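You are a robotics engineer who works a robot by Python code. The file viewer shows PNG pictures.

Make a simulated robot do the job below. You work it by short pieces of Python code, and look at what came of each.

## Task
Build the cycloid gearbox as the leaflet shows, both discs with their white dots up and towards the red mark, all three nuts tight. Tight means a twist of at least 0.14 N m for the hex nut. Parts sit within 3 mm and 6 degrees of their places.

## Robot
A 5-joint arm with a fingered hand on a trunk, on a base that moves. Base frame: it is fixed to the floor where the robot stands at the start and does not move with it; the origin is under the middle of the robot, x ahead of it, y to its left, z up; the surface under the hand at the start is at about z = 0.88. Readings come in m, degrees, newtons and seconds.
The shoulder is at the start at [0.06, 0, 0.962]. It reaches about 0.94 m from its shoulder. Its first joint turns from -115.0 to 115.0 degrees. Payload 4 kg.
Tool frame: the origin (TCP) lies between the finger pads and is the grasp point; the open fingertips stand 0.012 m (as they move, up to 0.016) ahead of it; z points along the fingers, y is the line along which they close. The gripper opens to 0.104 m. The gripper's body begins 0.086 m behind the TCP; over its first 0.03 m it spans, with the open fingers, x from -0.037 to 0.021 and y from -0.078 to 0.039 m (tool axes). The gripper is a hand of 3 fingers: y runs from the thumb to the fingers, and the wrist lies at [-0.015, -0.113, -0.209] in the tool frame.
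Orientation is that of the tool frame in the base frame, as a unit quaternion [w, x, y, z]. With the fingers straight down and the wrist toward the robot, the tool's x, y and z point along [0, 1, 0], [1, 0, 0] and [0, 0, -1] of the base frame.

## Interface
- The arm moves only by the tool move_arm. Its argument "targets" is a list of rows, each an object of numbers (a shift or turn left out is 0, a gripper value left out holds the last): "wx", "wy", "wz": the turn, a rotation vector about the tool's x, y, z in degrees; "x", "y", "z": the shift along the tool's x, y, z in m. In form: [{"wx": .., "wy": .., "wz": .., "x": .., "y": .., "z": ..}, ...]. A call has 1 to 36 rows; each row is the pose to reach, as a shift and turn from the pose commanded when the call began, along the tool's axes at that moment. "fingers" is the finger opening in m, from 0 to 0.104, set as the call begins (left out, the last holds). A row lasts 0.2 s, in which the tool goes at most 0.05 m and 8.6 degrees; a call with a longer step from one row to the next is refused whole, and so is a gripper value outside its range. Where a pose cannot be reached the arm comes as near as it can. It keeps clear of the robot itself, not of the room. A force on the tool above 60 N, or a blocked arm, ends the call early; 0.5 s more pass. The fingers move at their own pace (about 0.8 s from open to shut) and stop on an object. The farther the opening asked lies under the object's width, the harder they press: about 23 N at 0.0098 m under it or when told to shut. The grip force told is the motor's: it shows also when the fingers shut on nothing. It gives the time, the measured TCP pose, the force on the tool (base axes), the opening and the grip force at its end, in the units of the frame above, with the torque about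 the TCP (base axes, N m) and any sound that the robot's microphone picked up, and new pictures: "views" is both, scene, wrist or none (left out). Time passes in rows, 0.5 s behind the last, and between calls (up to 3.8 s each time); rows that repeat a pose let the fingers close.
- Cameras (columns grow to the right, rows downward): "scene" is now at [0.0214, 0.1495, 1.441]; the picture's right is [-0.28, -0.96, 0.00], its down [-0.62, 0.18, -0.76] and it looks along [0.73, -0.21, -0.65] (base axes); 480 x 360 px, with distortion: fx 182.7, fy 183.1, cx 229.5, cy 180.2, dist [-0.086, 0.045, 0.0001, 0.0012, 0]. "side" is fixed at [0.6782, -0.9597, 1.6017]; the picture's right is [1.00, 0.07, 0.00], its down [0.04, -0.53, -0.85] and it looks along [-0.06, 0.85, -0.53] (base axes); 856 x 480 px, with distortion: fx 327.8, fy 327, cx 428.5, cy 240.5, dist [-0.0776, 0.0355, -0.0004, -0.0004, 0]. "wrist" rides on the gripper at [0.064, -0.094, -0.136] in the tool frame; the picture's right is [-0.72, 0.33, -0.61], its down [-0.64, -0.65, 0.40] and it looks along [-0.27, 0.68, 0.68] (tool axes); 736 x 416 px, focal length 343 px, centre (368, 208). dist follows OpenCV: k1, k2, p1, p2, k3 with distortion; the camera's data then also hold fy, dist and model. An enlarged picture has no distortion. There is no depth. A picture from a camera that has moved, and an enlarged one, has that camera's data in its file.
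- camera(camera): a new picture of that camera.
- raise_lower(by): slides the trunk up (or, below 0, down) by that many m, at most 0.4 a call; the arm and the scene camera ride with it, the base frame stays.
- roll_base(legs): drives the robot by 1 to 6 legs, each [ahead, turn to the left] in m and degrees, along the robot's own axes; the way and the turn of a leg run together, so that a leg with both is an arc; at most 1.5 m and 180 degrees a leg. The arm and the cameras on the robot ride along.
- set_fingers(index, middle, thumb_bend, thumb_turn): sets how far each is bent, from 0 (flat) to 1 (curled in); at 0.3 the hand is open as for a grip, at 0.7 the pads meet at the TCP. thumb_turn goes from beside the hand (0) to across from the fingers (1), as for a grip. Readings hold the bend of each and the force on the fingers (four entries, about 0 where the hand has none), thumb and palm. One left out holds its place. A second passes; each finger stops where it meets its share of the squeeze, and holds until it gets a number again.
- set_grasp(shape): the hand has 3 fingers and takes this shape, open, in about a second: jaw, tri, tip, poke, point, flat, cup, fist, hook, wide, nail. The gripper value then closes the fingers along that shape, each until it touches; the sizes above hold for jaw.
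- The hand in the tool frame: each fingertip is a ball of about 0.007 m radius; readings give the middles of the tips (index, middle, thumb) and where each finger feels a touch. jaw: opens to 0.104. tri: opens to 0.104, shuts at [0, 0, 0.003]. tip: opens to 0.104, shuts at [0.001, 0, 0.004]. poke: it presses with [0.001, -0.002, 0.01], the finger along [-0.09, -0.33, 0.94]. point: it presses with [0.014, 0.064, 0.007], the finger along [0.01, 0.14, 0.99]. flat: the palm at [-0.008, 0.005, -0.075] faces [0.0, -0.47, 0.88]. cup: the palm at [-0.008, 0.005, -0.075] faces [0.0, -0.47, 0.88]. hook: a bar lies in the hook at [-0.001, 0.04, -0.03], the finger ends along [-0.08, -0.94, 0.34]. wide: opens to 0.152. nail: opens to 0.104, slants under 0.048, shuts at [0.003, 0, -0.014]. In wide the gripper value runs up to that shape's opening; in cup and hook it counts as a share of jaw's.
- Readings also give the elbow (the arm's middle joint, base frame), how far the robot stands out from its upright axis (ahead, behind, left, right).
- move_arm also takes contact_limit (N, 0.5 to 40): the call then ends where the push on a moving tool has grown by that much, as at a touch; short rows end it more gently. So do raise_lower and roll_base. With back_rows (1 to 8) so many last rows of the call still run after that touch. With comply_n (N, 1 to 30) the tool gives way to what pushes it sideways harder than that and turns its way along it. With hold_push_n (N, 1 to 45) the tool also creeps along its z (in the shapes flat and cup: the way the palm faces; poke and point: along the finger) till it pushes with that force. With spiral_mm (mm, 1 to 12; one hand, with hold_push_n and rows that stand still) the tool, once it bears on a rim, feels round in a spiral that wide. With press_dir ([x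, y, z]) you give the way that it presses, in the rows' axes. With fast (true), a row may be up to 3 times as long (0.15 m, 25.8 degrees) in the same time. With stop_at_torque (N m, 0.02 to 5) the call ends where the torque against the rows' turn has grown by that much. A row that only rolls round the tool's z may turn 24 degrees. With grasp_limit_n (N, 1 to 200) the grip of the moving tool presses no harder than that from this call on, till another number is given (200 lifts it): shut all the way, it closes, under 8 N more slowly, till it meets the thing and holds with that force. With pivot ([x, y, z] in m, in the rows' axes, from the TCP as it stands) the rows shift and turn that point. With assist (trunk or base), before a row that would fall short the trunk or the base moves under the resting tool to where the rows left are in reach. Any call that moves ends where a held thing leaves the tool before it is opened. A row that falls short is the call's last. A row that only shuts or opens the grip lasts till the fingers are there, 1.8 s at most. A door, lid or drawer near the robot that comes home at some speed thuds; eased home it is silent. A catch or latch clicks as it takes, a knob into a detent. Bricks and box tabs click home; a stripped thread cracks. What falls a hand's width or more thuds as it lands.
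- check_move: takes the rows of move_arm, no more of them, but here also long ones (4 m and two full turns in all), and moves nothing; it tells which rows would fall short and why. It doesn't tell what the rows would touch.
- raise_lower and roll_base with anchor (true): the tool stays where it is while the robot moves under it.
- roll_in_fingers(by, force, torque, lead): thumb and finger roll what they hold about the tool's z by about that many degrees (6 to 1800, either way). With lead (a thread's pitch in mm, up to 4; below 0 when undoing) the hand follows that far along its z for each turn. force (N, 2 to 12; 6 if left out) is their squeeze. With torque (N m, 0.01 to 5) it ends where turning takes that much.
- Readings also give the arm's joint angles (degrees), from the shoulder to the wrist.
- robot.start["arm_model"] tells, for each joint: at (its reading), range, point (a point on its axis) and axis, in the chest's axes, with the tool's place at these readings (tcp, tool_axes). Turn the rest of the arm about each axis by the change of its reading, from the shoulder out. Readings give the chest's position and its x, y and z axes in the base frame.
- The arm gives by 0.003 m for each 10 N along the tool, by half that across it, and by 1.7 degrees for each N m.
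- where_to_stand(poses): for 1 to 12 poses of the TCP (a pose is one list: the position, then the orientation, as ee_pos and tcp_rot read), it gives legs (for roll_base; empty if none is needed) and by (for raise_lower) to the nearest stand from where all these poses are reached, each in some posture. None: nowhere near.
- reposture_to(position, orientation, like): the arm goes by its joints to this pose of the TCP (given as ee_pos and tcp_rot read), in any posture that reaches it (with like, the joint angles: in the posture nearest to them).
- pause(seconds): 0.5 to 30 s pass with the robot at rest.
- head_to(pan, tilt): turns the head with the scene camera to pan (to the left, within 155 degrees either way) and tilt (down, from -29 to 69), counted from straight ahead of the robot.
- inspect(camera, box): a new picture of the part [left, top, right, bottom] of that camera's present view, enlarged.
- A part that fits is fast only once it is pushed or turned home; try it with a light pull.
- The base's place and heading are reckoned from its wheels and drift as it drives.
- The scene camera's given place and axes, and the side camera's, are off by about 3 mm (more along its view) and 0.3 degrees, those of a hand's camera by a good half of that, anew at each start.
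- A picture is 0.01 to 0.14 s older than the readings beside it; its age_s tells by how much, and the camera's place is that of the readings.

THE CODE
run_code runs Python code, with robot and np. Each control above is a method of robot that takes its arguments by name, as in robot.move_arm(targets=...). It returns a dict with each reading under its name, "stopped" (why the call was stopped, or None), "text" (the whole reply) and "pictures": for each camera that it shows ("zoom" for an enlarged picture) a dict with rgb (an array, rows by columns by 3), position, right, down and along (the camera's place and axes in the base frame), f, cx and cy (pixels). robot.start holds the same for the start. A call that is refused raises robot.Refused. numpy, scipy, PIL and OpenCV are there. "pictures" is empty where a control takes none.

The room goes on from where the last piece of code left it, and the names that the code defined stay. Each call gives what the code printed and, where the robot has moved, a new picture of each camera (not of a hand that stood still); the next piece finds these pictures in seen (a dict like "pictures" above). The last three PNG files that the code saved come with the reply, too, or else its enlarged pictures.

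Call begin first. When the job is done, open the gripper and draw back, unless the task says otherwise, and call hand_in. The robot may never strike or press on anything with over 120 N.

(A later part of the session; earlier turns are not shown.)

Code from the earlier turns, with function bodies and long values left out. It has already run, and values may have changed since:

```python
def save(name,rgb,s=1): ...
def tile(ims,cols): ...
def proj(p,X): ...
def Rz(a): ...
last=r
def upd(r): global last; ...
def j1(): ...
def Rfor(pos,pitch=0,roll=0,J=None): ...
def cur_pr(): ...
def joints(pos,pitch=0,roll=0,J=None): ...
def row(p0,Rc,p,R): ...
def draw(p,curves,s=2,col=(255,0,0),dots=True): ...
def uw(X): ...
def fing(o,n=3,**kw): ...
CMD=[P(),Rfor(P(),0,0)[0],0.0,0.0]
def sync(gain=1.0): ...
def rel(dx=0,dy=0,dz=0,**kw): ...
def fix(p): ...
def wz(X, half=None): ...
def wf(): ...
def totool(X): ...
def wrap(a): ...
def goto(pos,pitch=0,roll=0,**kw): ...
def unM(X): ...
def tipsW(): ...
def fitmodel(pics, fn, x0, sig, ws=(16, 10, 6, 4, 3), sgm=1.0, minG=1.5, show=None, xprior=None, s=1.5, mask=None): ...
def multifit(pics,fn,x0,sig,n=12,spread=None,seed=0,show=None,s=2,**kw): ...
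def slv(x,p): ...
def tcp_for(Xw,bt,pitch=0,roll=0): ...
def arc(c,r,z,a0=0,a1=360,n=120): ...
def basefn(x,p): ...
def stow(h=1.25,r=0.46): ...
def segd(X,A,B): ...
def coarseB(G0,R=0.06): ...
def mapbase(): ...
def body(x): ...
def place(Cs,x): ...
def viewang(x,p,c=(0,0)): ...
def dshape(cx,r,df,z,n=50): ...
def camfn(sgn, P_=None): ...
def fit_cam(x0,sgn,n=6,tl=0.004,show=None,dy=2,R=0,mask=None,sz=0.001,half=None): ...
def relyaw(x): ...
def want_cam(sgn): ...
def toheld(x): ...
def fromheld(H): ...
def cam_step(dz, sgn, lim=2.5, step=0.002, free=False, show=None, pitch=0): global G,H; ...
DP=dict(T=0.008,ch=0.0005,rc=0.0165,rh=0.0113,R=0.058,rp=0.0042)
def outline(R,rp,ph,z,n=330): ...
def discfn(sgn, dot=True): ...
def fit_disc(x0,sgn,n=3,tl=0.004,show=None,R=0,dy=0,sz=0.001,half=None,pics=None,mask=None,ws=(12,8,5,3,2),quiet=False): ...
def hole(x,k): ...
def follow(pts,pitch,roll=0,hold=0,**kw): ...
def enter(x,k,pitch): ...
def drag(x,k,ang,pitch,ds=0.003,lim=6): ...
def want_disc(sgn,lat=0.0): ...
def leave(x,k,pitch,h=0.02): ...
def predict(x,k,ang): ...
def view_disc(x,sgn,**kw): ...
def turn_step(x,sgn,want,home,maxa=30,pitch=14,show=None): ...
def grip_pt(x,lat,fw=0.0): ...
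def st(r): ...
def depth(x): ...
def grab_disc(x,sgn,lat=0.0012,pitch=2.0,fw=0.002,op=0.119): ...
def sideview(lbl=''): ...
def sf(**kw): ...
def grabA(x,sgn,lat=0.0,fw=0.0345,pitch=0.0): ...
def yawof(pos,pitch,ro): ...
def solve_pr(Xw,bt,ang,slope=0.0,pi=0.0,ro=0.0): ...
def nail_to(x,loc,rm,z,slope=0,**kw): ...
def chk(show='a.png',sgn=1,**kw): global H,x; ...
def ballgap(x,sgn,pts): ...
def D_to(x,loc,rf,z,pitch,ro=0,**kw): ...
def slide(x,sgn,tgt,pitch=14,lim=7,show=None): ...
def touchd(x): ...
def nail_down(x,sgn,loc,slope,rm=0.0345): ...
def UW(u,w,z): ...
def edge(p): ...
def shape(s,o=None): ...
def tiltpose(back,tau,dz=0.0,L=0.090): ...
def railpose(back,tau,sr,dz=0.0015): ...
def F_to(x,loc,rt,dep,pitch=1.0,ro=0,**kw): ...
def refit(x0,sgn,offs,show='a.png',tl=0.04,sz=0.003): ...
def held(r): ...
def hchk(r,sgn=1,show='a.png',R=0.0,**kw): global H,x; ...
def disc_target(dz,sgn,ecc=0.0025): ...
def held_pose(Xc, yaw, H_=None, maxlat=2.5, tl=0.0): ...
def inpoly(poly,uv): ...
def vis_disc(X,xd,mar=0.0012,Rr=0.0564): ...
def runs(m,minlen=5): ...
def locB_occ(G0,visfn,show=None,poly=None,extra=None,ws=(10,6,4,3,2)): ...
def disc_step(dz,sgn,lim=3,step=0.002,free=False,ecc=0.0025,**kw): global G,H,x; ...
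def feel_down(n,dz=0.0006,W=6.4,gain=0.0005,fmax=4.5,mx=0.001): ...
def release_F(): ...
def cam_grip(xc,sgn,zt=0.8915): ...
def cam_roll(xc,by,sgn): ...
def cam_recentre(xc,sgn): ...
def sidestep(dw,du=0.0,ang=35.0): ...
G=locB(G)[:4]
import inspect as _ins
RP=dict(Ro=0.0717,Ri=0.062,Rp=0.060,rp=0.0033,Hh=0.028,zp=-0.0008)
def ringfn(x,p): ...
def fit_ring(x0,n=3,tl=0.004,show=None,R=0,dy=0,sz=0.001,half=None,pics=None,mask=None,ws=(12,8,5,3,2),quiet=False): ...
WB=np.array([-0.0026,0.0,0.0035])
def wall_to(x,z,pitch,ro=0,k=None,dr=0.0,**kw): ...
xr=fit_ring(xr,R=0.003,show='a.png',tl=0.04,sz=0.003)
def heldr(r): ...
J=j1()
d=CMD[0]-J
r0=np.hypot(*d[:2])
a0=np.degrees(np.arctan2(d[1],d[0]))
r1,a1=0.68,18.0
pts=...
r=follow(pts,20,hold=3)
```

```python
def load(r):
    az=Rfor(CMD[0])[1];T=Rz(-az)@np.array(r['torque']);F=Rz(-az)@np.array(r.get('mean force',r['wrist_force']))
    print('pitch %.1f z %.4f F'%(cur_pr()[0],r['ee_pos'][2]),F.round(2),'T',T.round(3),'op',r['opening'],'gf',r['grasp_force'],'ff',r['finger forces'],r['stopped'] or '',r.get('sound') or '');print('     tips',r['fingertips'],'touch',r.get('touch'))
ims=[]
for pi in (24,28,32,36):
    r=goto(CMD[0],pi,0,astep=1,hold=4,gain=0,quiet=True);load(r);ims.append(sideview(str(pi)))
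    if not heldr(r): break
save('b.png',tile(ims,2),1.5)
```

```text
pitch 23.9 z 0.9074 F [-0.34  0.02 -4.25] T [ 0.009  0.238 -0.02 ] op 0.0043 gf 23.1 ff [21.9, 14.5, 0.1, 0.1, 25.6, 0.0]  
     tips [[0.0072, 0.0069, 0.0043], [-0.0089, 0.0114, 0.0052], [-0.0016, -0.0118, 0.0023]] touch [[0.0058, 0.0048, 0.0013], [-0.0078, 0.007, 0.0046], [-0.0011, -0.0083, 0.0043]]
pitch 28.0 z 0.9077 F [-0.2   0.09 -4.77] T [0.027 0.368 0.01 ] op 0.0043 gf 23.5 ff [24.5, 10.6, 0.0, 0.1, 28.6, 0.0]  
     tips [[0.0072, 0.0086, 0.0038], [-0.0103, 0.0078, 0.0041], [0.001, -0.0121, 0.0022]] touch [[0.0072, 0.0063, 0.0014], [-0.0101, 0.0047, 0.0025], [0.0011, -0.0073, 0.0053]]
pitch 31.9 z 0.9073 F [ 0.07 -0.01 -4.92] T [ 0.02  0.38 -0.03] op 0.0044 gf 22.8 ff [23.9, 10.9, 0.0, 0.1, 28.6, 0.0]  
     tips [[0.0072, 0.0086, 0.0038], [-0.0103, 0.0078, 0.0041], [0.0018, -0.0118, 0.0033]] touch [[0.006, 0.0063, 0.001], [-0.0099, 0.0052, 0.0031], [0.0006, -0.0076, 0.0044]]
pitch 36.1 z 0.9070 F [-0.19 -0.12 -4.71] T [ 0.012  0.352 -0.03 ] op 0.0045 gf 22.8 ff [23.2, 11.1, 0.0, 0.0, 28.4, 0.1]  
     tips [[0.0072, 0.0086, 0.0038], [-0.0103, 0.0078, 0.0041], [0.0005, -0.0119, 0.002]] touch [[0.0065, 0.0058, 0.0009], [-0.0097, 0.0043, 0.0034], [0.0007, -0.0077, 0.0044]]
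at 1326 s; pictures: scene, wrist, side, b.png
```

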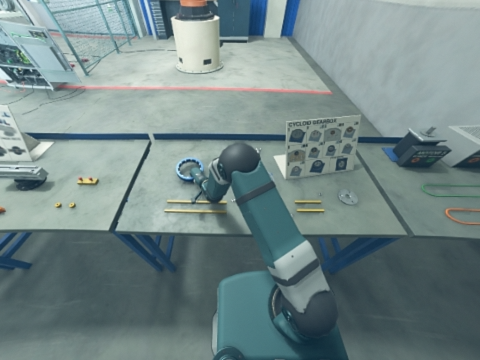

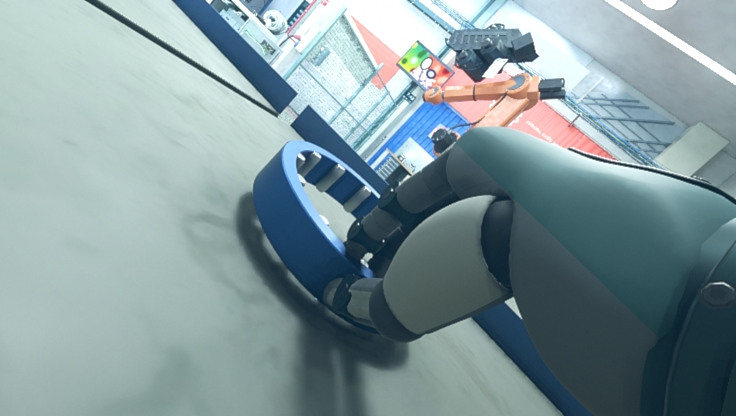

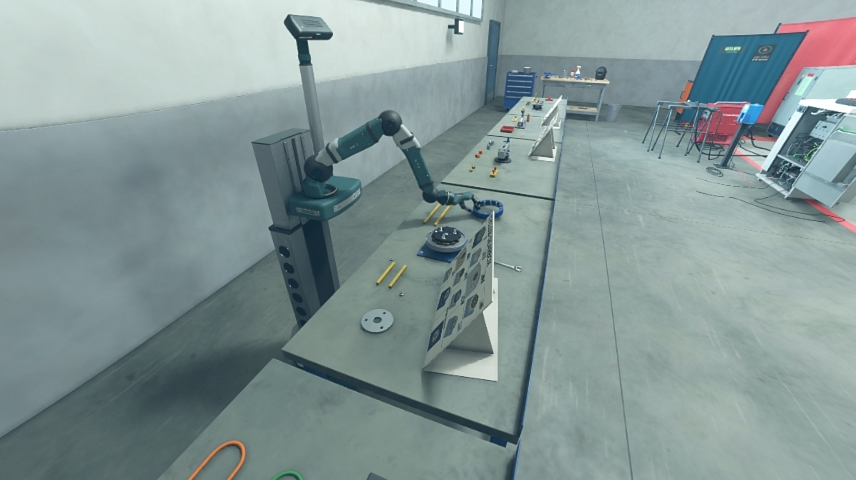

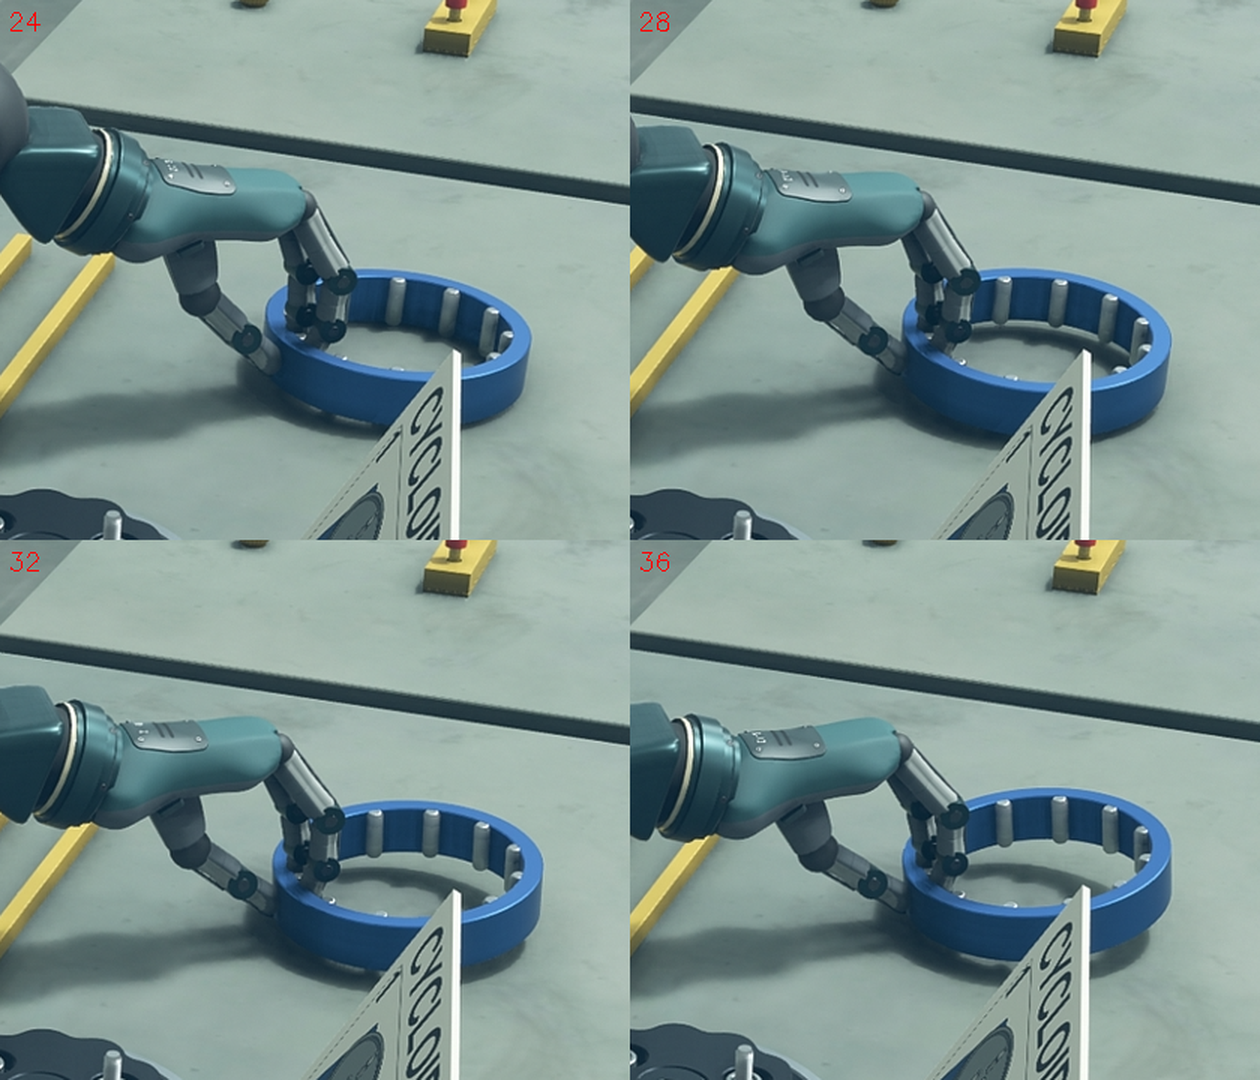

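```python
r=goto(CMD[0]+[0,0,0.002],27,0,astep=1,hold=4,gain=0,quiet=True);load(r)
RPOLY=np.array([[470,122],[736,150],[736,416],[400,416],[372,330],[345,326],[322,305],[322,285],[340,272],[350,262],[343,250],[350,225],[378,200],[388,180],[440,145]],float)
def pixmask(poly,pics):
    pf=fix(dict(f=343.1,cx=368.,cy=208.))
    def m(ip,U):
        p=pics[ip];D=(U[:,0:1]-p['cx'])/p['f']*p['right']+(U[:,1:2]-p['cy'])/p['f']*p['down']+p['along']
        return ~inpoly(poly,proj(pf,pf['position']+0.2*D))
    return m
def ringfn(x,p):
    d=RP;a,dd=ringfn.va
    Cs=[arc([0,0],d['Ro'],0,n=200)]
    if dd>d['Ro']*1.15:
        w=np.degrees(np.arccos(d['Ro']/dd))-6
        Cs+=[arc([0,0],d['Ro'],-d['Hh'],a-w,a+w,80)]
        for s in (1,-1):
            b=np.radians(a+s*(w+6));Cs+=[np.array([[0.072*np.cos(b),0.072*np.sin(b),z] for z in np.linspace(-0.003,-0.025,14)])]
    for k in range(12):
        Cs+=[arc([0,0],d['Ri'],0,30*k+6,30*k+24,10)]
        c=d['Rp']*np.array([np.cos(np.radians(30*k)),np.sin(np.radians(30*k))])
        Cs+=[arc(c,d['rp'],d['zp'],30*k+70,30*k+290,n=16)]
        if abs(wrap(30*k-a-180))<62:
            cv=dd*np.array([np.cos(np.radians(a)),np.sin(np.radians(a))])-c;cv/=np.linalg.norm(cv)
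            for s in (1,-1):
                e=c+s*0.004*np.array([-cv[1],cv[0]])
                if np.linalg.norm(e)<0.0615: Cs+=[np.array([[e[0],e[1],z] for z in np.linspace(-0.003,-0.014,8)])]
    return place(Cs,x)
def fit_ring(x0,n=6,tl=0.02,show='a.png',sz=0.002,poly=None,spread=1.0,ws=(14,9,6,4,3,2),quiet=False):
    x0=np.array(x0,float);p=fix(dict(f=343.1,cx=368.,cy=208.));ringfn.va=viewang(x0,p)
    uv=proj(p,np.vstack(place([arc([0,0],0.076,0),arc([0,0],0.076,-0.028)],x0)));hw=max(np.ptp(uv[:,0])/2,np.ptp(uv[:,1])/2*736/416)
    pics=[wz(x0[:3]-[0,0,0.014],min(max(hw,62),367))];mask=None if poly is None else pixmask(poly,pics)
    x,q=multifit(pics,ringfn,x0,[.003,.003,sz,3,tl,tl],n=n,spread=np.array([.001,.001,sz/2,1,tl/2,tl/2])*spread,ws=ws,minG=1.2,show=show,s=1.5,mask=mask)
    az=Rfor(x[:3])[1]
    if not quiet: print('ring',x[:3],'yaw %.2f rel %.2f tilt(lat,lon)'%(x[3],wrap(x[3]-az)%30),np.degrees(Rz(-az)@np.r_[x[4:],0])[:2].round(1),'tool',(totool(x[:3])*1e3).round(1),'q %.2f'%q)
    return x
az=Rfor(CMD[0],CMD[2],CMD[3])[1]
X0=CMD[0]+Rz(az)@[0.068,-0.0027,0.0062]
xr=fit_ring(np.r_[X0,az+29,0,0],n=30,poly=RPOLY,spread=2,tl=0.03,sz=0.003);H=toheld(xr)
r=upd(robot.pause(seconds=8));load(r)
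xr=fit_ring(xr,poly=RPOLY,n=10)
save('b.png',sideview(),2)
```

```text
pitch 26.8 z 0.9085 F [-0.15  0.08 -5.15] T [0.051 0.308 0.03 ] op 0.0045 gf 22.9 ff [22.7, 11.8, 0.1, 0.0, 28.0, 0.1]  
     tips [[0.0072, 0.0086, 0.0038], [-0.0103, 0.0078, 0.0041], [0.0005, -0.0119, 0.002]] touch [[0.0072, 0.0063, 0.0007], [-0.0097, 0.0049, 0.003], [0.0004, -0.0083, 0.0055]]
Traceback (most recent call last):
  File "code171", line 37, in <module>
    xr=fit_ring(np.r_[X0,az+29,0,0],n=30,poly=RPOLY,spread=2,tl=0.03,sz=0.003);H=toheld(xr)
  File "code171", line 31, in fit_ring
    x,q=multifit(pics,ringfn,x0,[.003,.003,sz,3,tl,tl],n=n,spread=np.array([.001,.001,sz/2,1,tl/2,tl/2])*spread,ws=ws,minG=1.2,show=show,s=1.5,mask=mask)
        ~~~~~~~~^^^^^^^^^^^^^^^^^^^^^^^^^^^^^^^^^^^^^^^^^^^^^^^^^^^^^^^^^^^^^^^^^^^^^^^^^^^^^^^^^^^^^^^^^^^^^^^^^^^^^^^^^^^^^^^^^^^^^^^^^^^^^^^^^^^^^^^^^
  File "code31", line 9, in multifit
    if show: save(show,np.vstack([draw(p,fn(best[0],p),s) for p in pics]))
                                            ~~~~^^^
TypeError: 'NoneType' object is not subscriptable
at 1329 s; pictures: scene, wrist, side, 1927_zoom.png
```

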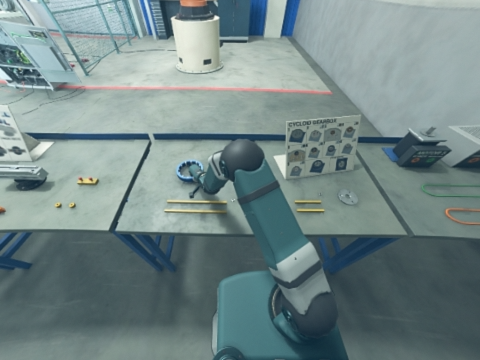

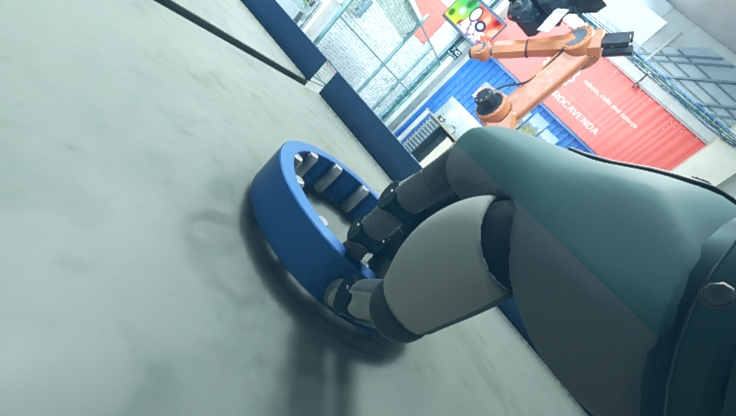

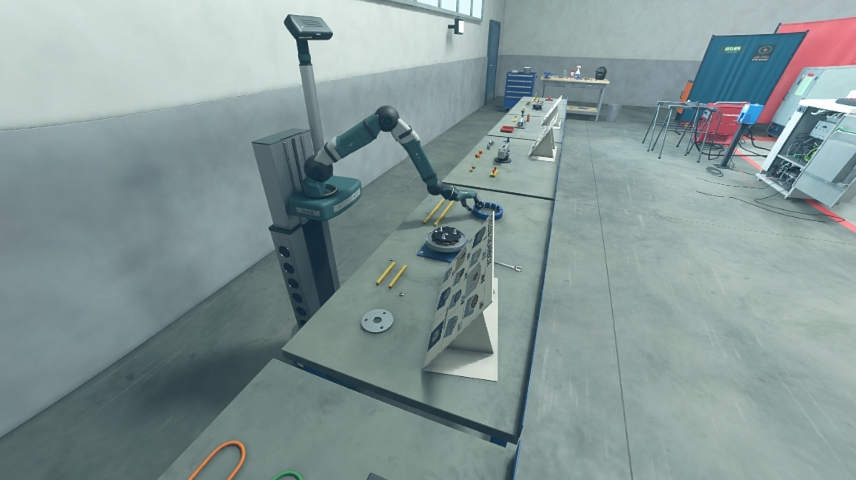

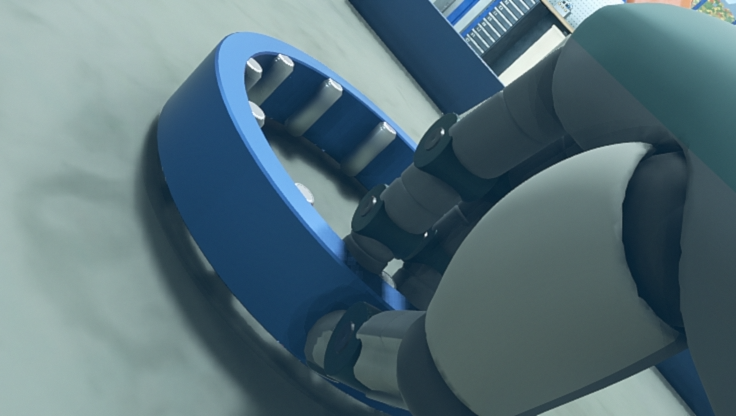

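```python
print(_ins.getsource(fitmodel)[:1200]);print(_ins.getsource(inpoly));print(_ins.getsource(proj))
x0=np.r_[X0,az+29,0,0]
pics=[wz(x0[:3]-[0,0,0.014],150)]
import traceback
try: print(fitmodel(pics,ringfn,x0,[.003,.003,.003,3,.03,.03],mask=pixmask(RPOLY,pics),show='a.png'))
except Exception: traceback.print_exc()
```

```text
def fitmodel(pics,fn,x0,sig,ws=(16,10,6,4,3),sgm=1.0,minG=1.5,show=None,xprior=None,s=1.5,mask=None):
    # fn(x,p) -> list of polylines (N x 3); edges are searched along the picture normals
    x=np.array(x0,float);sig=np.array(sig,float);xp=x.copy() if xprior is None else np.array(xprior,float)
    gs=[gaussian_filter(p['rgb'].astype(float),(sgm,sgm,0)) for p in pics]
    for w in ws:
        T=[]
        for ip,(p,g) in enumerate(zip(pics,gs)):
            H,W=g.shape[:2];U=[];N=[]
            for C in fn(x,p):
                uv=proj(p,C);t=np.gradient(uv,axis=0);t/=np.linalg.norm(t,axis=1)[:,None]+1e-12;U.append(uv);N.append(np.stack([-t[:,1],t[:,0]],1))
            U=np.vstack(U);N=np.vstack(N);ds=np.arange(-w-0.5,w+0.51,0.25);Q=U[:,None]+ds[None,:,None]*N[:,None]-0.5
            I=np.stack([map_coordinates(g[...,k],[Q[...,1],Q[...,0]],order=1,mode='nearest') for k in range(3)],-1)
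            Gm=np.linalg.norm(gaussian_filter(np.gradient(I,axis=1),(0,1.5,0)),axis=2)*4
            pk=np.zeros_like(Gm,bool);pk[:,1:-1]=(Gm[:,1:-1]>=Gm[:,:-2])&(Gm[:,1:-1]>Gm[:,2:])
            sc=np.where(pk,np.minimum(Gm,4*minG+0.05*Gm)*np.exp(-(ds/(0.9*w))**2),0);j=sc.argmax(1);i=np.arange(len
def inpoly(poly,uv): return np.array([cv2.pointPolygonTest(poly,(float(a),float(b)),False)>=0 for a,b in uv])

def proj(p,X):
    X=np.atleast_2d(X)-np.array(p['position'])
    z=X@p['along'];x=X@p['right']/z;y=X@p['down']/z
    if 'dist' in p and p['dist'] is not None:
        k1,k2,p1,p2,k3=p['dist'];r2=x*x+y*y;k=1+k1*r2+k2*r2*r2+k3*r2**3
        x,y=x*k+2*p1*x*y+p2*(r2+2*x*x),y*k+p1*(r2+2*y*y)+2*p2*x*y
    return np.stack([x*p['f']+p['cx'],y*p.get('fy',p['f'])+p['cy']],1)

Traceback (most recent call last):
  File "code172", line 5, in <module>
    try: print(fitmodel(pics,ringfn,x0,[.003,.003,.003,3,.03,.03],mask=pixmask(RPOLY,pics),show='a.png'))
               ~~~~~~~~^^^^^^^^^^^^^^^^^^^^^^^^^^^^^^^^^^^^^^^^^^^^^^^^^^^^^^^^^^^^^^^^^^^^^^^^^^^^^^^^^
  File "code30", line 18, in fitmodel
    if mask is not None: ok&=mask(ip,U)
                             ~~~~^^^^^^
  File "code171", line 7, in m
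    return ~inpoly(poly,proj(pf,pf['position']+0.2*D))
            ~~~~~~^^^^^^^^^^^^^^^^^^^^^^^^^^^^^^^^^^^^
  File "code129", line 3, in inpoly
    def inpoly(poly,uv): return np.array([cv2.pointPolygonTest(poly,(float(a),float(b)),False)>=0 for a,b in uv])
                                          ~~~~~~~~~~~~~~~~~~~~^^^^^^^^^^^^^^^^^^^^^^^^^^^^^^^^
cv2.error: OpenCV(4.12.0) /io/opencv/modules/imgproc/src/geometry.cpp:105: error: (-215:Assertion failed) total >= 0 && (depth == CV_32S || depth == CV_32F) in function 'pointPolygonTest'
at 1329 s; pictures: 1929_zoom.png
```

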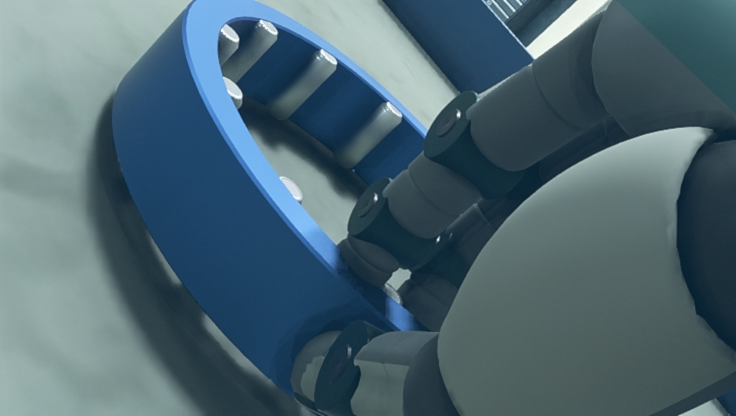

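```python
RPOLY=RPOLY.astype(np.float32)
def ring_curves(x0,poly=None,cpos=None,ch=0.0007):
    # visible edge curves of the ring (ring axes) as seen from the wrist camera
    pf=fix(dict(f=343.1,cx=368.,cy=208.));R_,t_=body(x0);o=R_.T@(pf['position']-t_);a=np.degrees(np.arctan2(o[1],o[0]));dd=np.hypot(o[0],o[1])
    Ro,Ri,Hh=0.072,0.0615,0.028;Cs=[]
    w=np.degrees(np.arccos(min(1,Ro/dd)))
    Cs+=[arc([0,0],Ro-ch,0,a+w+4,a+360-w-4,110)]
    if w>15:
        Cs+=[arc([0,0],Ro,-ch,a-w+3,a+w-3,70),arc([0,0],Ro,-Hh+ch,a-w+4,a+w-4,70)]
        for s in (1,-1):
            b=np.radians(a+s*w);Cs+=[np.array([[Ro*np.cos(b),Ro*np.sin(b),z] for z in np.linspace(-0.003,-0.025,16)])]
    wi=np.degrees(np.arccos(min(1,Ri/dd)))
    for k in range(12):
        near=abs(wrap(30*k+15-a))<wi
        Cs+=[arc([0,0],Ri+ch,0,30*k+5,30*k+25,10) if near else arc([0,0],Ri,-ch,30*k+6,30*k+24,10)]
        c=0.06*np.array([np.cos(np.radians(30*k)),np.sin(np.radians(30*k))])
        Cs+=[arc(c,0.0033,-0.0008,30*k+70,30*k+290,n=14)]
        cv=o[:2]-c;cv/=np.linalg.norm(cv)
        for s in (1,-1):
            e=c+s*0.004*np.array([-cv[1],cv[0]])
            if np.linalg.norm(e)<0.0612: Cs+=[np.array([[e[0],e[1],z] for z in np.linspace(-0.003,-0.022,12)])]
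    out=[]
    for C in Cs:
        uv=proj(pf,C@R_.T+t_);m=(uv[:,0]>2)&(uv[:,0]<734)&(uv[:,1]>2)&(uv[:,1]<414)
        if poly is not None: m&=~inpoly(poly,uv)
        inner=(np.hypot(C[:,0],C[:,1])<0.063)&(C[:,2]<-0.0001)
        s=(0-o[2])/(C[:,2]-o[2]);Q=o[:2]+(C[:,:2]-o[:2])*s[:,None]
        m&=~(inner&(np.linalg.norm(Q,axis=1)>Ri+ch+0.0004)&(np.linalg.norm(Q,axis=1)>np.hypot(C[:,0],C[:,1])))
        out+=[C[s_] for s_ in runs(m,4)]
    return out
def fit_ring(x0,n=6,tl=0.02,show='a.png',sz=0.002,poly=None,spread=1.0,ws=(14,9,6,4,3,2),quiet=False):
    x0=np.array(x0,float);p=fix(dict(f=343.1,cx=368.,cy=208.));Cs=ring_curves(x0,poly)
    uv=proj(p,np.vstack(place(Cs,x0)));lo,hi=uv.min(0)-12,uv.max(0)+12;c=(lo+hi)/2;hw=min(max((hi-lo)[0]/2,(hi-lo)[1]/2*736/416,62),367)
    pics=[wz(p['position']+0.2*(p['along']+(c[0]-368)/343.1*p['right']+(c[1]-208)/343.1*p['down']),hw)]
    fn=lambda y,p_:place(Cs,y)
    x,q=multifit(pics,fn,x0,[.003,.003,sz,3,tl,tl],n=n,spread=np.array([.001,.001,sz/2,1,tl/2,tl/2])*spread,ws=ws,minG=1.0)
    Cs=ring_curves(x,poly)
    x,q=multifit(pics,fn,x,[.003,.003,sz,3,tl,tl],n=4,spread=np.array([.001,.001,sz/2,1,tl/2,tl/2])*0.3,ws=(5,3,2),minG=1.0,show=show,s=2)
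    az=Rfor(x[:3])[1]
    if not quiet: print('ring',x[:3],'yaw %.2f rel %.2f tilt(lat,lon)'%(x[3],wrap(x[3]-az)%30),np.degrees(Rz(-az)@np.r_[x[4:],0])[:2].round(1),'tool',(totool(x[:3])*1e3).round(1),'q %.2f'%q)
    return x
xr=fit_ring(np.r_[X0,az+29,0,0],n=30,poly=RPOLY,spread=2,tl=0.03,sz=0.003);H=toheld(xr)
r=upd(robot.pause(seconds=8));load(r)
xr=fit_ring(xr,poly=RPOLY,n=10)
save('b.png',sideview(),2)
```

```text
ring [0.7764 0.524  0.9139] yaw 46.05 rel 29.49 tilt(lat,lon) [0.5 1.2] tool [-2.  62.  26.9] q 0.77
pitch 26.8 z 0.9084 F [ 0.05  0.08 -4.92] T [-0.026  0.331 -0.01 ] op 0.0045 gf 23.5 ff [21.7, 12.2, 0.0, 0.0, 27.4, 0.0]  
     tips [[0.0072, 0.0086, 0.0038], [-0.0103, 0.0078, 0.0041], [0.0005, -0.0119, 0.002]] touch [[0.0073, 0.0062, 0.0009], [-0.0089, 0.0052, 0.0035], [0.0019, -0.0081, 0.0054]]
ring [0.7766 0.5242 0.9136] yaw 46.28 rel 29.70 tilt(lat,lon) [0.2 1.6] tool [-1.8 62.  27.4] q 0.80
at 1337 s; pictures: scene, wrist, side, a.png, b.png
```

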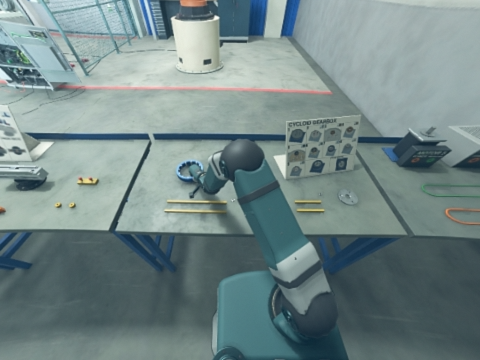

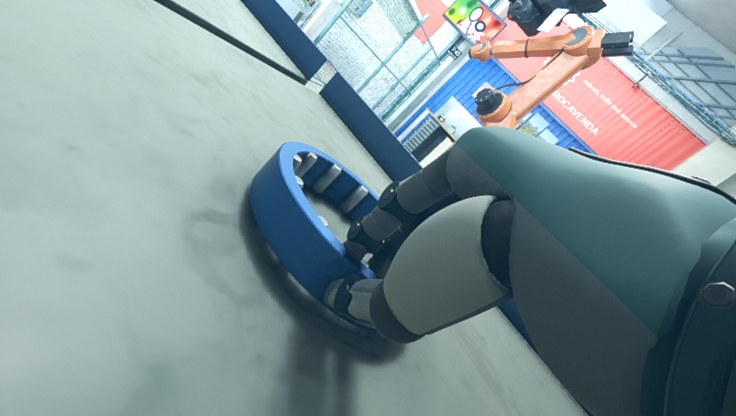

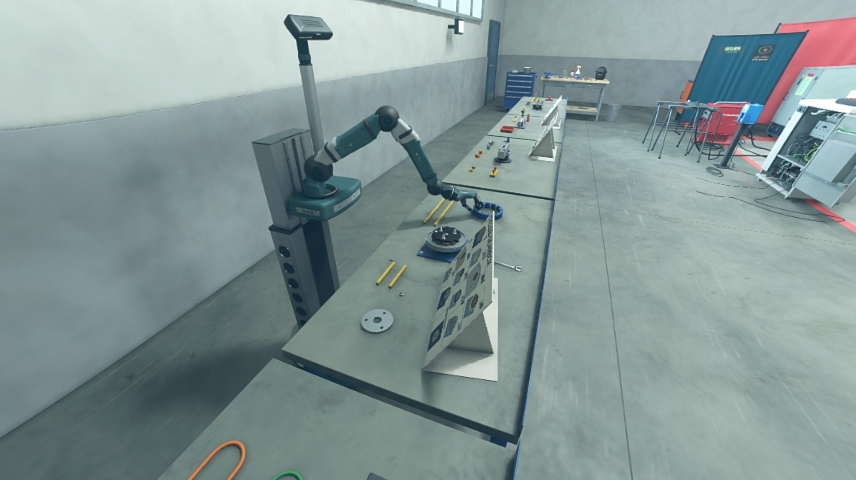

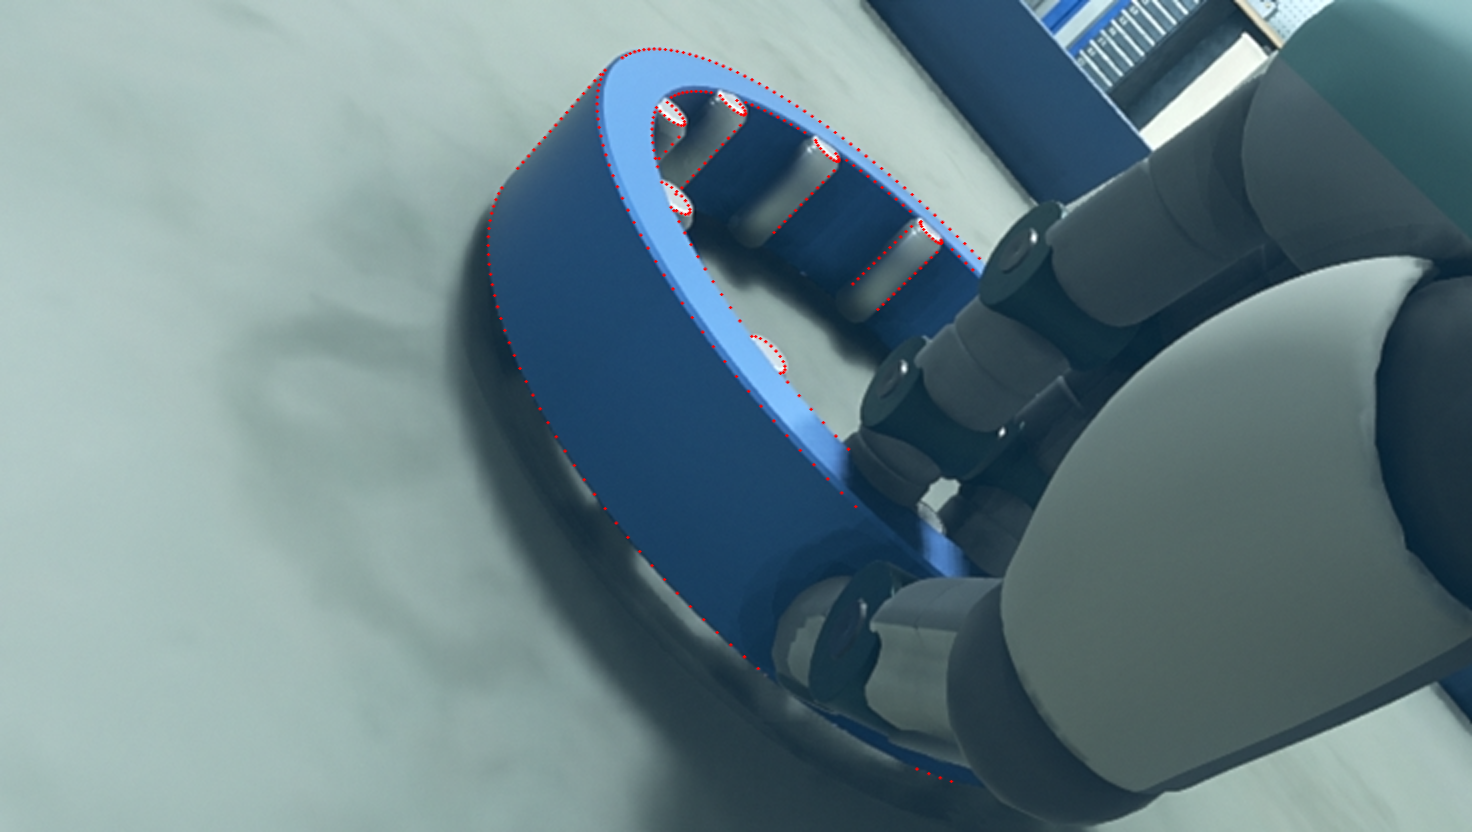

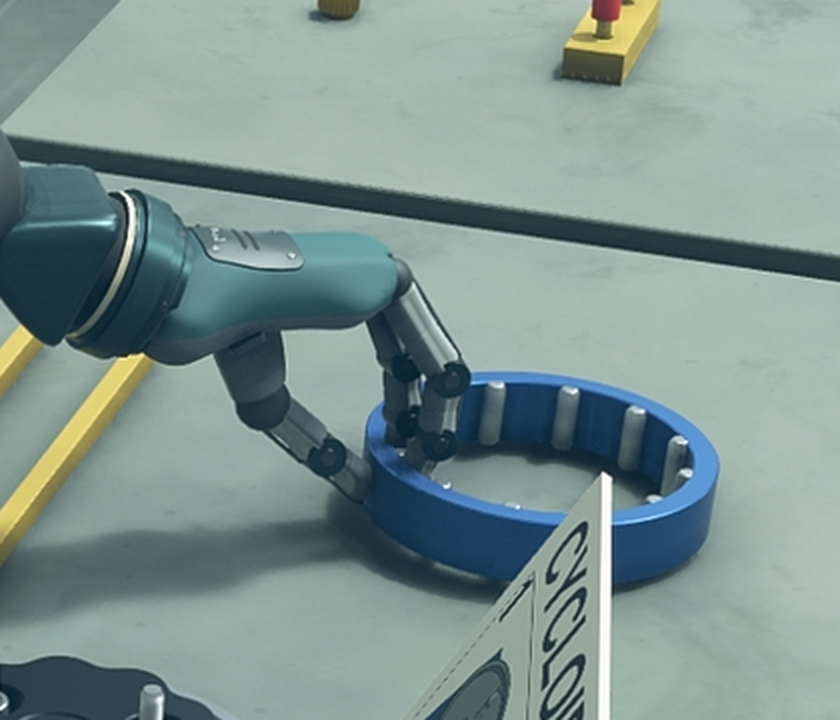

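```python
H=toheld(xr)
def smooth(p1,pitch,ro=0,v=0.006,hold=2,**kw):
    p0,_,pi0,ro0=CMD;p0=p0.copy();p1=np.array(p1,float);L=np.linalg.norm(p1-p0);n=int(min(34,max(4,np.ceil(L/v*1.5),abs(pitch-pi0)*1.5)))
    rows=[]
    for k in range(1,n+1):
        s=k/n;s=s*s*(3-2*s);p=p0+s*(p1-p0);a,b=pi0+s*(pitch-pi0),ro0+s*(ro-ro0);q=joints(p,a,b);assert q is not None and 14<q[2]<146 and q[1]>-17 and abs(q[3])<114,q
        R_=Rfor(p,a,b)[0];rows.append(row(CMD[0],CMD[1],p,R_))
    r=upd(robot.move_arm(targets=rows+[rows[-1]]*hold,**kw))
    if r['stopped'] or 'out of reach' in r['text']: print('STOP',r['stopped']);sync()
    else: CMD[:]=[p1,R_,pitch,ro]
    return r
yw=xr[3]+wrap(Rfor(G[:3])[1]-Rfor(xr[:3])[1])
for dz in (0.05,0.0,-0.009):
    p_,pi,ro,info=held_pose(G[:3]+[0,0,dz],yw,maxlat=0.3);print(p_,pi,ro,info,joints(p_,pi,ro),(yw-G[3])%30)
r=smooth(CMD[0]+[0,0,0.10],29.5);load(r)
xr=fit_ring(fromheld(H),poly=RPOLY,n=8);H=toheld(xr)
```

```text
[0.5319 0.2116 1.0097] 28.568288061800867 0.12302580325810963 (np.float64(0.3), np.float64(-0.0), np.float64(0.0)) [-12.1297  18.2681 145.8178 -49.6542   0.123 ] 1.4454686917921773
[0.5319 0.2116 0.9597] 28.568288061800867 0.12302580325810963 (np.float64(0.3), np.float64(-0.0), np.float64(0.0)) [-12.1297  29.2062 144.3702 -59.1447   0.123 ] 1.4454686917921773
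[0.5319 0.2116 0.9507] 28.568288061800867 0.12302580325810963 (np.float64(0.3), np.float64(-0.0), np.float64(0.0)) [-12.1297  31.1918 143.9458 -60.7058   0.123 ] 1.4454686917921773
pitch 29.5 z 1.0098 F [-0.18  0.1  -5.28] T [ 0.01  0.31 -0.02] op 0.0039 gf 22.5 ff [21.5, 11.9, 0.0, 0.0, 27.0, 0.0]  
     tips [[0.0065, 0.0071, 0.004], [-0.0103, 0.0078, 0.0041], [-0.0003, -0.0133, 0.0032]] touch [[0.0069, 0.0056, 0.0013], [-0.0102, 0.0054, 0.0037], [-0.0005, -0.0091, 0.0058]]
ring [0.776  0.525  1.0161] yaw 47.06 rel 0.41 tilt(lat,lon) [ 0.  -0.9] tool [-0.9 61.8 27.7] q 0.79
at 1342 s; pictures: scene, wrist, side, a.png
```

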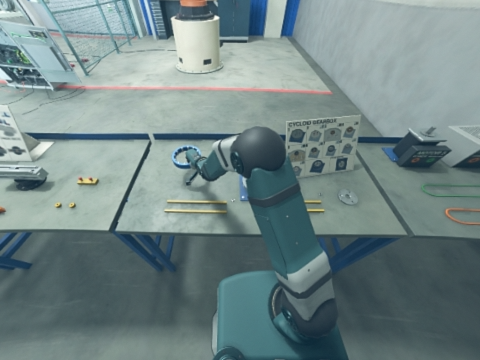

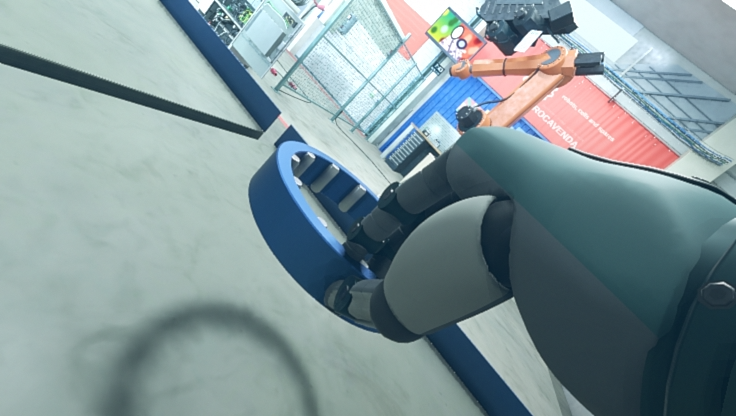

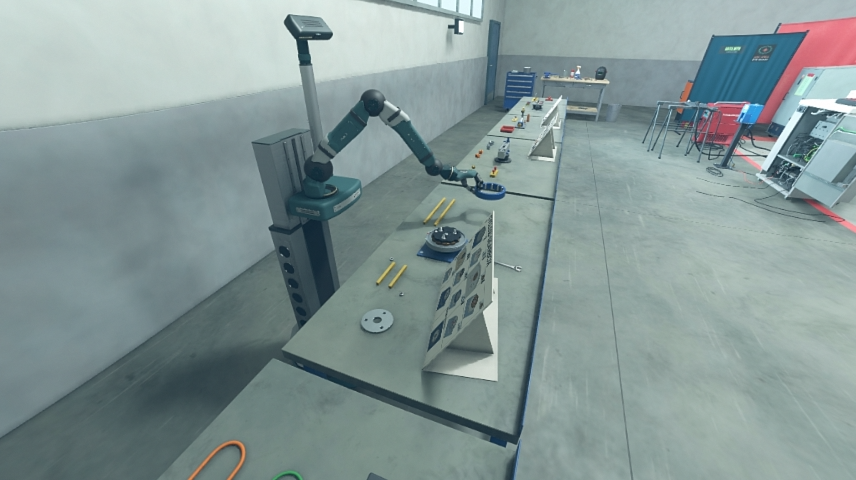

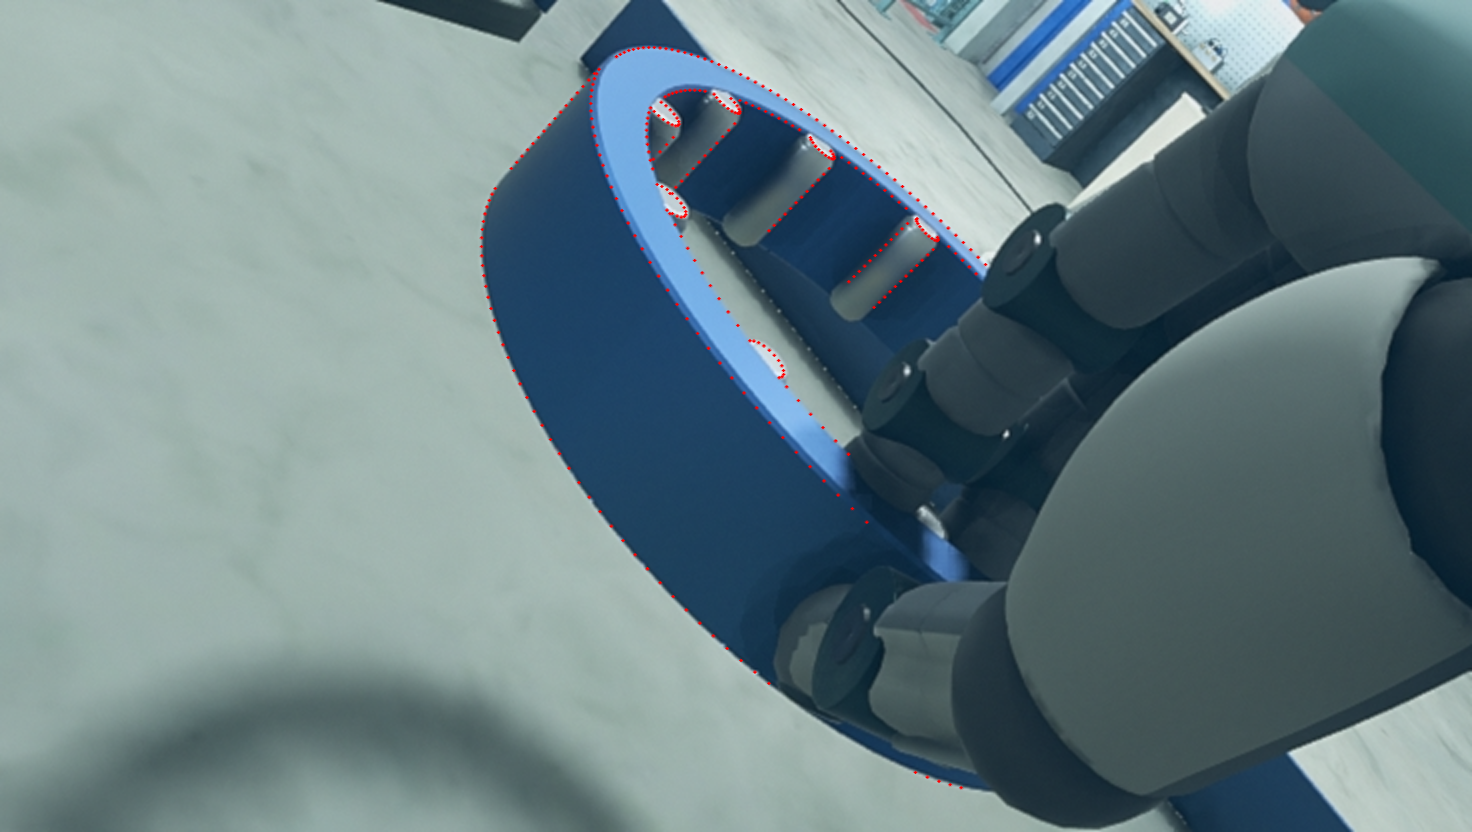

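```python
def clear(dyaw,off=(0,0),dd=0.6):
    o=[]
    pins=np.array([Rz(G[3]+dyaw+30*k)@[0.06,0,0] for k in range(12)])[:,:2]+off
    for sgn in (1,-1):
        c=disc_target(0,sgn)-G[:3];O=(outline(DP['R'],DP['rp'],90*sgn,0,n=1500)@Rz(G[3]+150+dd).T+c)[:,:2]
        o.append(min(np.linalg.norm(O-p_,axis=1).min() for p_ in pins)-0.004)
    return np.round(np.array(o)*1e3,2)
for d in (-3,-2,-1,0,1,2,3,4,5): print(d,clear(d))
print([ (k,v.get('range')) for k,v in enumerate(robot.start['arm_model']['joints'])] if 'joints' in robot.start['arm_model'] else robot.start['arm_model'])
print({k:last[k] for k in last if k not in('text','pictures')})
```

```text
-3 [0.22 0.22]
-2 [0.71 0.71]
-1 [1.19 1.19]
0 [1.69 1.69]
1 [1.74 1.74]
2 [1.24 1.24]
3 [0.75 0.75]
4 [0.27 0.27]
5 [-0.21 -0.21]
{'at': [33.26, 2.48, 0.0, 75.15, 0.0, 65.38, 0.9], 'range': [[-112.0, 112.0], [-18.0, 155.0], [0.0, 0.0], [2.0, 147.0], [0.0, 0.0], [-115.0, 115.0], [-172.0, 172.0]], 'point': [[0.06, 0.0, -0.0999], [0.06, 0.0, 0.0001], [0.0637, -0.0024, 0.1018], [0.1035, -0.0286, 0.3375], [0.1895, -0.085, 0.3983], [0.3864, -0.2142, 0.45], [0.4217, -0.2373, 0.3941]], 'axis': [[0.0, 0.0, -1.0], [0.5485, 0.8362, 0.0], [0.0, 0.0, 0.0], [0.5485, 0.8362, 0.0], [0.0, 0.0, 0.0], [0.5485, 0.8362, 0.0], [0.5031, -0.33, -0.7987]], 'slides': [False, False, False, False, False, False, False], 'tcp': [0.49, -0.2634, 0.2409], 'tool_axes': [[0.559, 0.8291, 0.0095], [0.8292, -0.559, -0.0002], [0.0052, 0.008, -1.0]]}
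{'stopped': None, 'clock': 1342.4, 'ee_pos': [0.7104, 0.5069, 1.0098], 'tcp_rot': [0.152, 0.577, 0.776, 0.204], 'wrist_force': [1.2, -0.3, -5.7], 'mean force': [-0.2, 0.04, -5.28], 'torque': [-0.08, 0.3, -0.02], 'opening': 0.0039, 'grasp_force': 22.5, 'shape': 'jaw', 'bend': [0.7, 0.69, 0.66, 1.0], 'finger forces': [21.5, 11.9, 0.0, 0.0, 27.0, 0.0], 'fingertips': [[0.0065, 0.0071, 0.004], [-0.0103, 0.0078, 0.0041], [-0.0003, -0.0133, 0.0032]], 'touch': [[0.0069, 0.0056, 0.0013], [-0.0102, 0.0054, 0.0037], [-0.0005, -0.0091, 0.0058]], 'joint angles': [-29.9, 38.2, 0.0, 106.2, 0.0, -30.8, 0.0], 'elbow': [0.2943, 0.3652, 1.4044], "joints allow a turn about the tool's z of": [0.0, 0.0], 'trunk travel left (down, up)': [-0.672, 0.318], 'robot x, y, heading': [0.0067, 0.3116, -13.4], 'stands out': [0.676, 0.286, 0.376, 0.326], 'chest position': [0.0063, 0.3103, 1.1594], 'chest axes': [[0.9737, -0.2277, -0.0005], [0.2277, 0.9737, -0.0004], [0.0006, 0.0003, 1.0]], 'head pan, tilt': [0.0, 49.9]}
at 1342 s; pictures: none, as the robot has not moved
```

```python
r=upd(robot.raise_lower(by=0.08,anchor=True));sync();load(r);print(r['joint angles'])
assert heldr(r)
J=j1()
def ring_goal(dz,dy=1.0,maxlat=0.4,tl=0.0,off=(0,0)):
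    y0=fromheld(H);yw=y0[3]+wrap(Rfor(G[:3])[1]-Rfor(y0[:3])[1]);w=G[3]+dy+30*np.round((yw-G[3]-dy)/30)
    return held_pose(G[:3]+[off[0],off[1],dz],w,maxlat=maxlat,tl=tl)
p_,pi,ro,info=ring_goal(0.052);print(p_,pi,ro,info,joints(p_,pi,ro))
mid=(CMD[0]+p_)/2
r=smooth(mid,29.5,0,v=0.008,hold=1);load(r);assert heldr(r)
r=smooth(p_,pi,ro,v=0.008,hold=3);load(r);assert heldr(r)
xr=fit_ring(fromheld(H),poly=RPOLY,n=8);H=toheld(xr)
pf=wf();save('b.png',draw(pf,basefn(np.r_[G[:4],0,0],None),2))
save('c.png',sideview(),2)
```

```text
pitch 29.5 z 1.0095 F [ 0.13 -0.25 -4.8 ] T [0.003 0.323 0.01 ] op 0.0043 gf 23.0 ff [24.0, 14.1, 0.0, 0.0, 26.0, 0.1]  
     tips [[0.0066, 0.0069, 0.0039], [-0.0103, 0.0078, 0.0041], [-0.0003, -0.0133, 0.0032]] touch [[0.0054, 0.0054, 0.0025], [-0.0099, 0.0056, 0.0028], [-0.0003, -0.0093, 0.0048]]
[-29.9, 48.9, 0.0, 103.9, 0.0, -39.2, 0.0]
[0.5319 0.2113 1.0121] 28.598845108977606 0.3910493706917874 (np.float64(0.4), np.float64(-0.0), np.float64(0.8)) [-12.4451  35.2165 143.1295 -63.9448   0.391 ]
pitch 29.7 z 1.0112 F [-0.48  0.24 -4.3 ] T [-0.004  0.311 -0.01 ] op 0.0044 gf 23.3 ff [21.6, 13.9, 0.0, 0.1, 26.4, 0.1]  
     tips [[0.0067, 0.0083, 0.0036], [-0.0103, 0.0078, 0.0041], [-0.0003, -0.0133, 0.0032]] touch [[0.0061, 0.0061, 0.0005], [-0.01, 0.0066, 0.0035], [-0.0003, -0.0086, 0.0055]]
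pitch 28.5 z 1.0113 F [-0.15  0.18 -4.88] T [0.007 0.339 0.   ] op 0.0044 gf 23.0 ff [21.7, 13.8, 0.0, 0.0, 26.3, 0.1]  
     tips [[0.0067, 0.0083, 0.0036], [-0.0103, 0.0078, 0.0041], [-0.0003, -0.0133, 0.0032]] touch [[0.006, 0.0058, 0.0009], [-0.01, 0.0063, 0.0025], [-0.0004, -0.0091, 0.0052]]
ring [0.5973 0.1945 1.0147] yaw 17.00 rel 29.60 tilt(lat,lon) [0.9 2.3] tool [-2.  60.5 30.1] q 0.77
at 1359 s; pictures: scene, wrist, side, a.png, b.png, c.png
```

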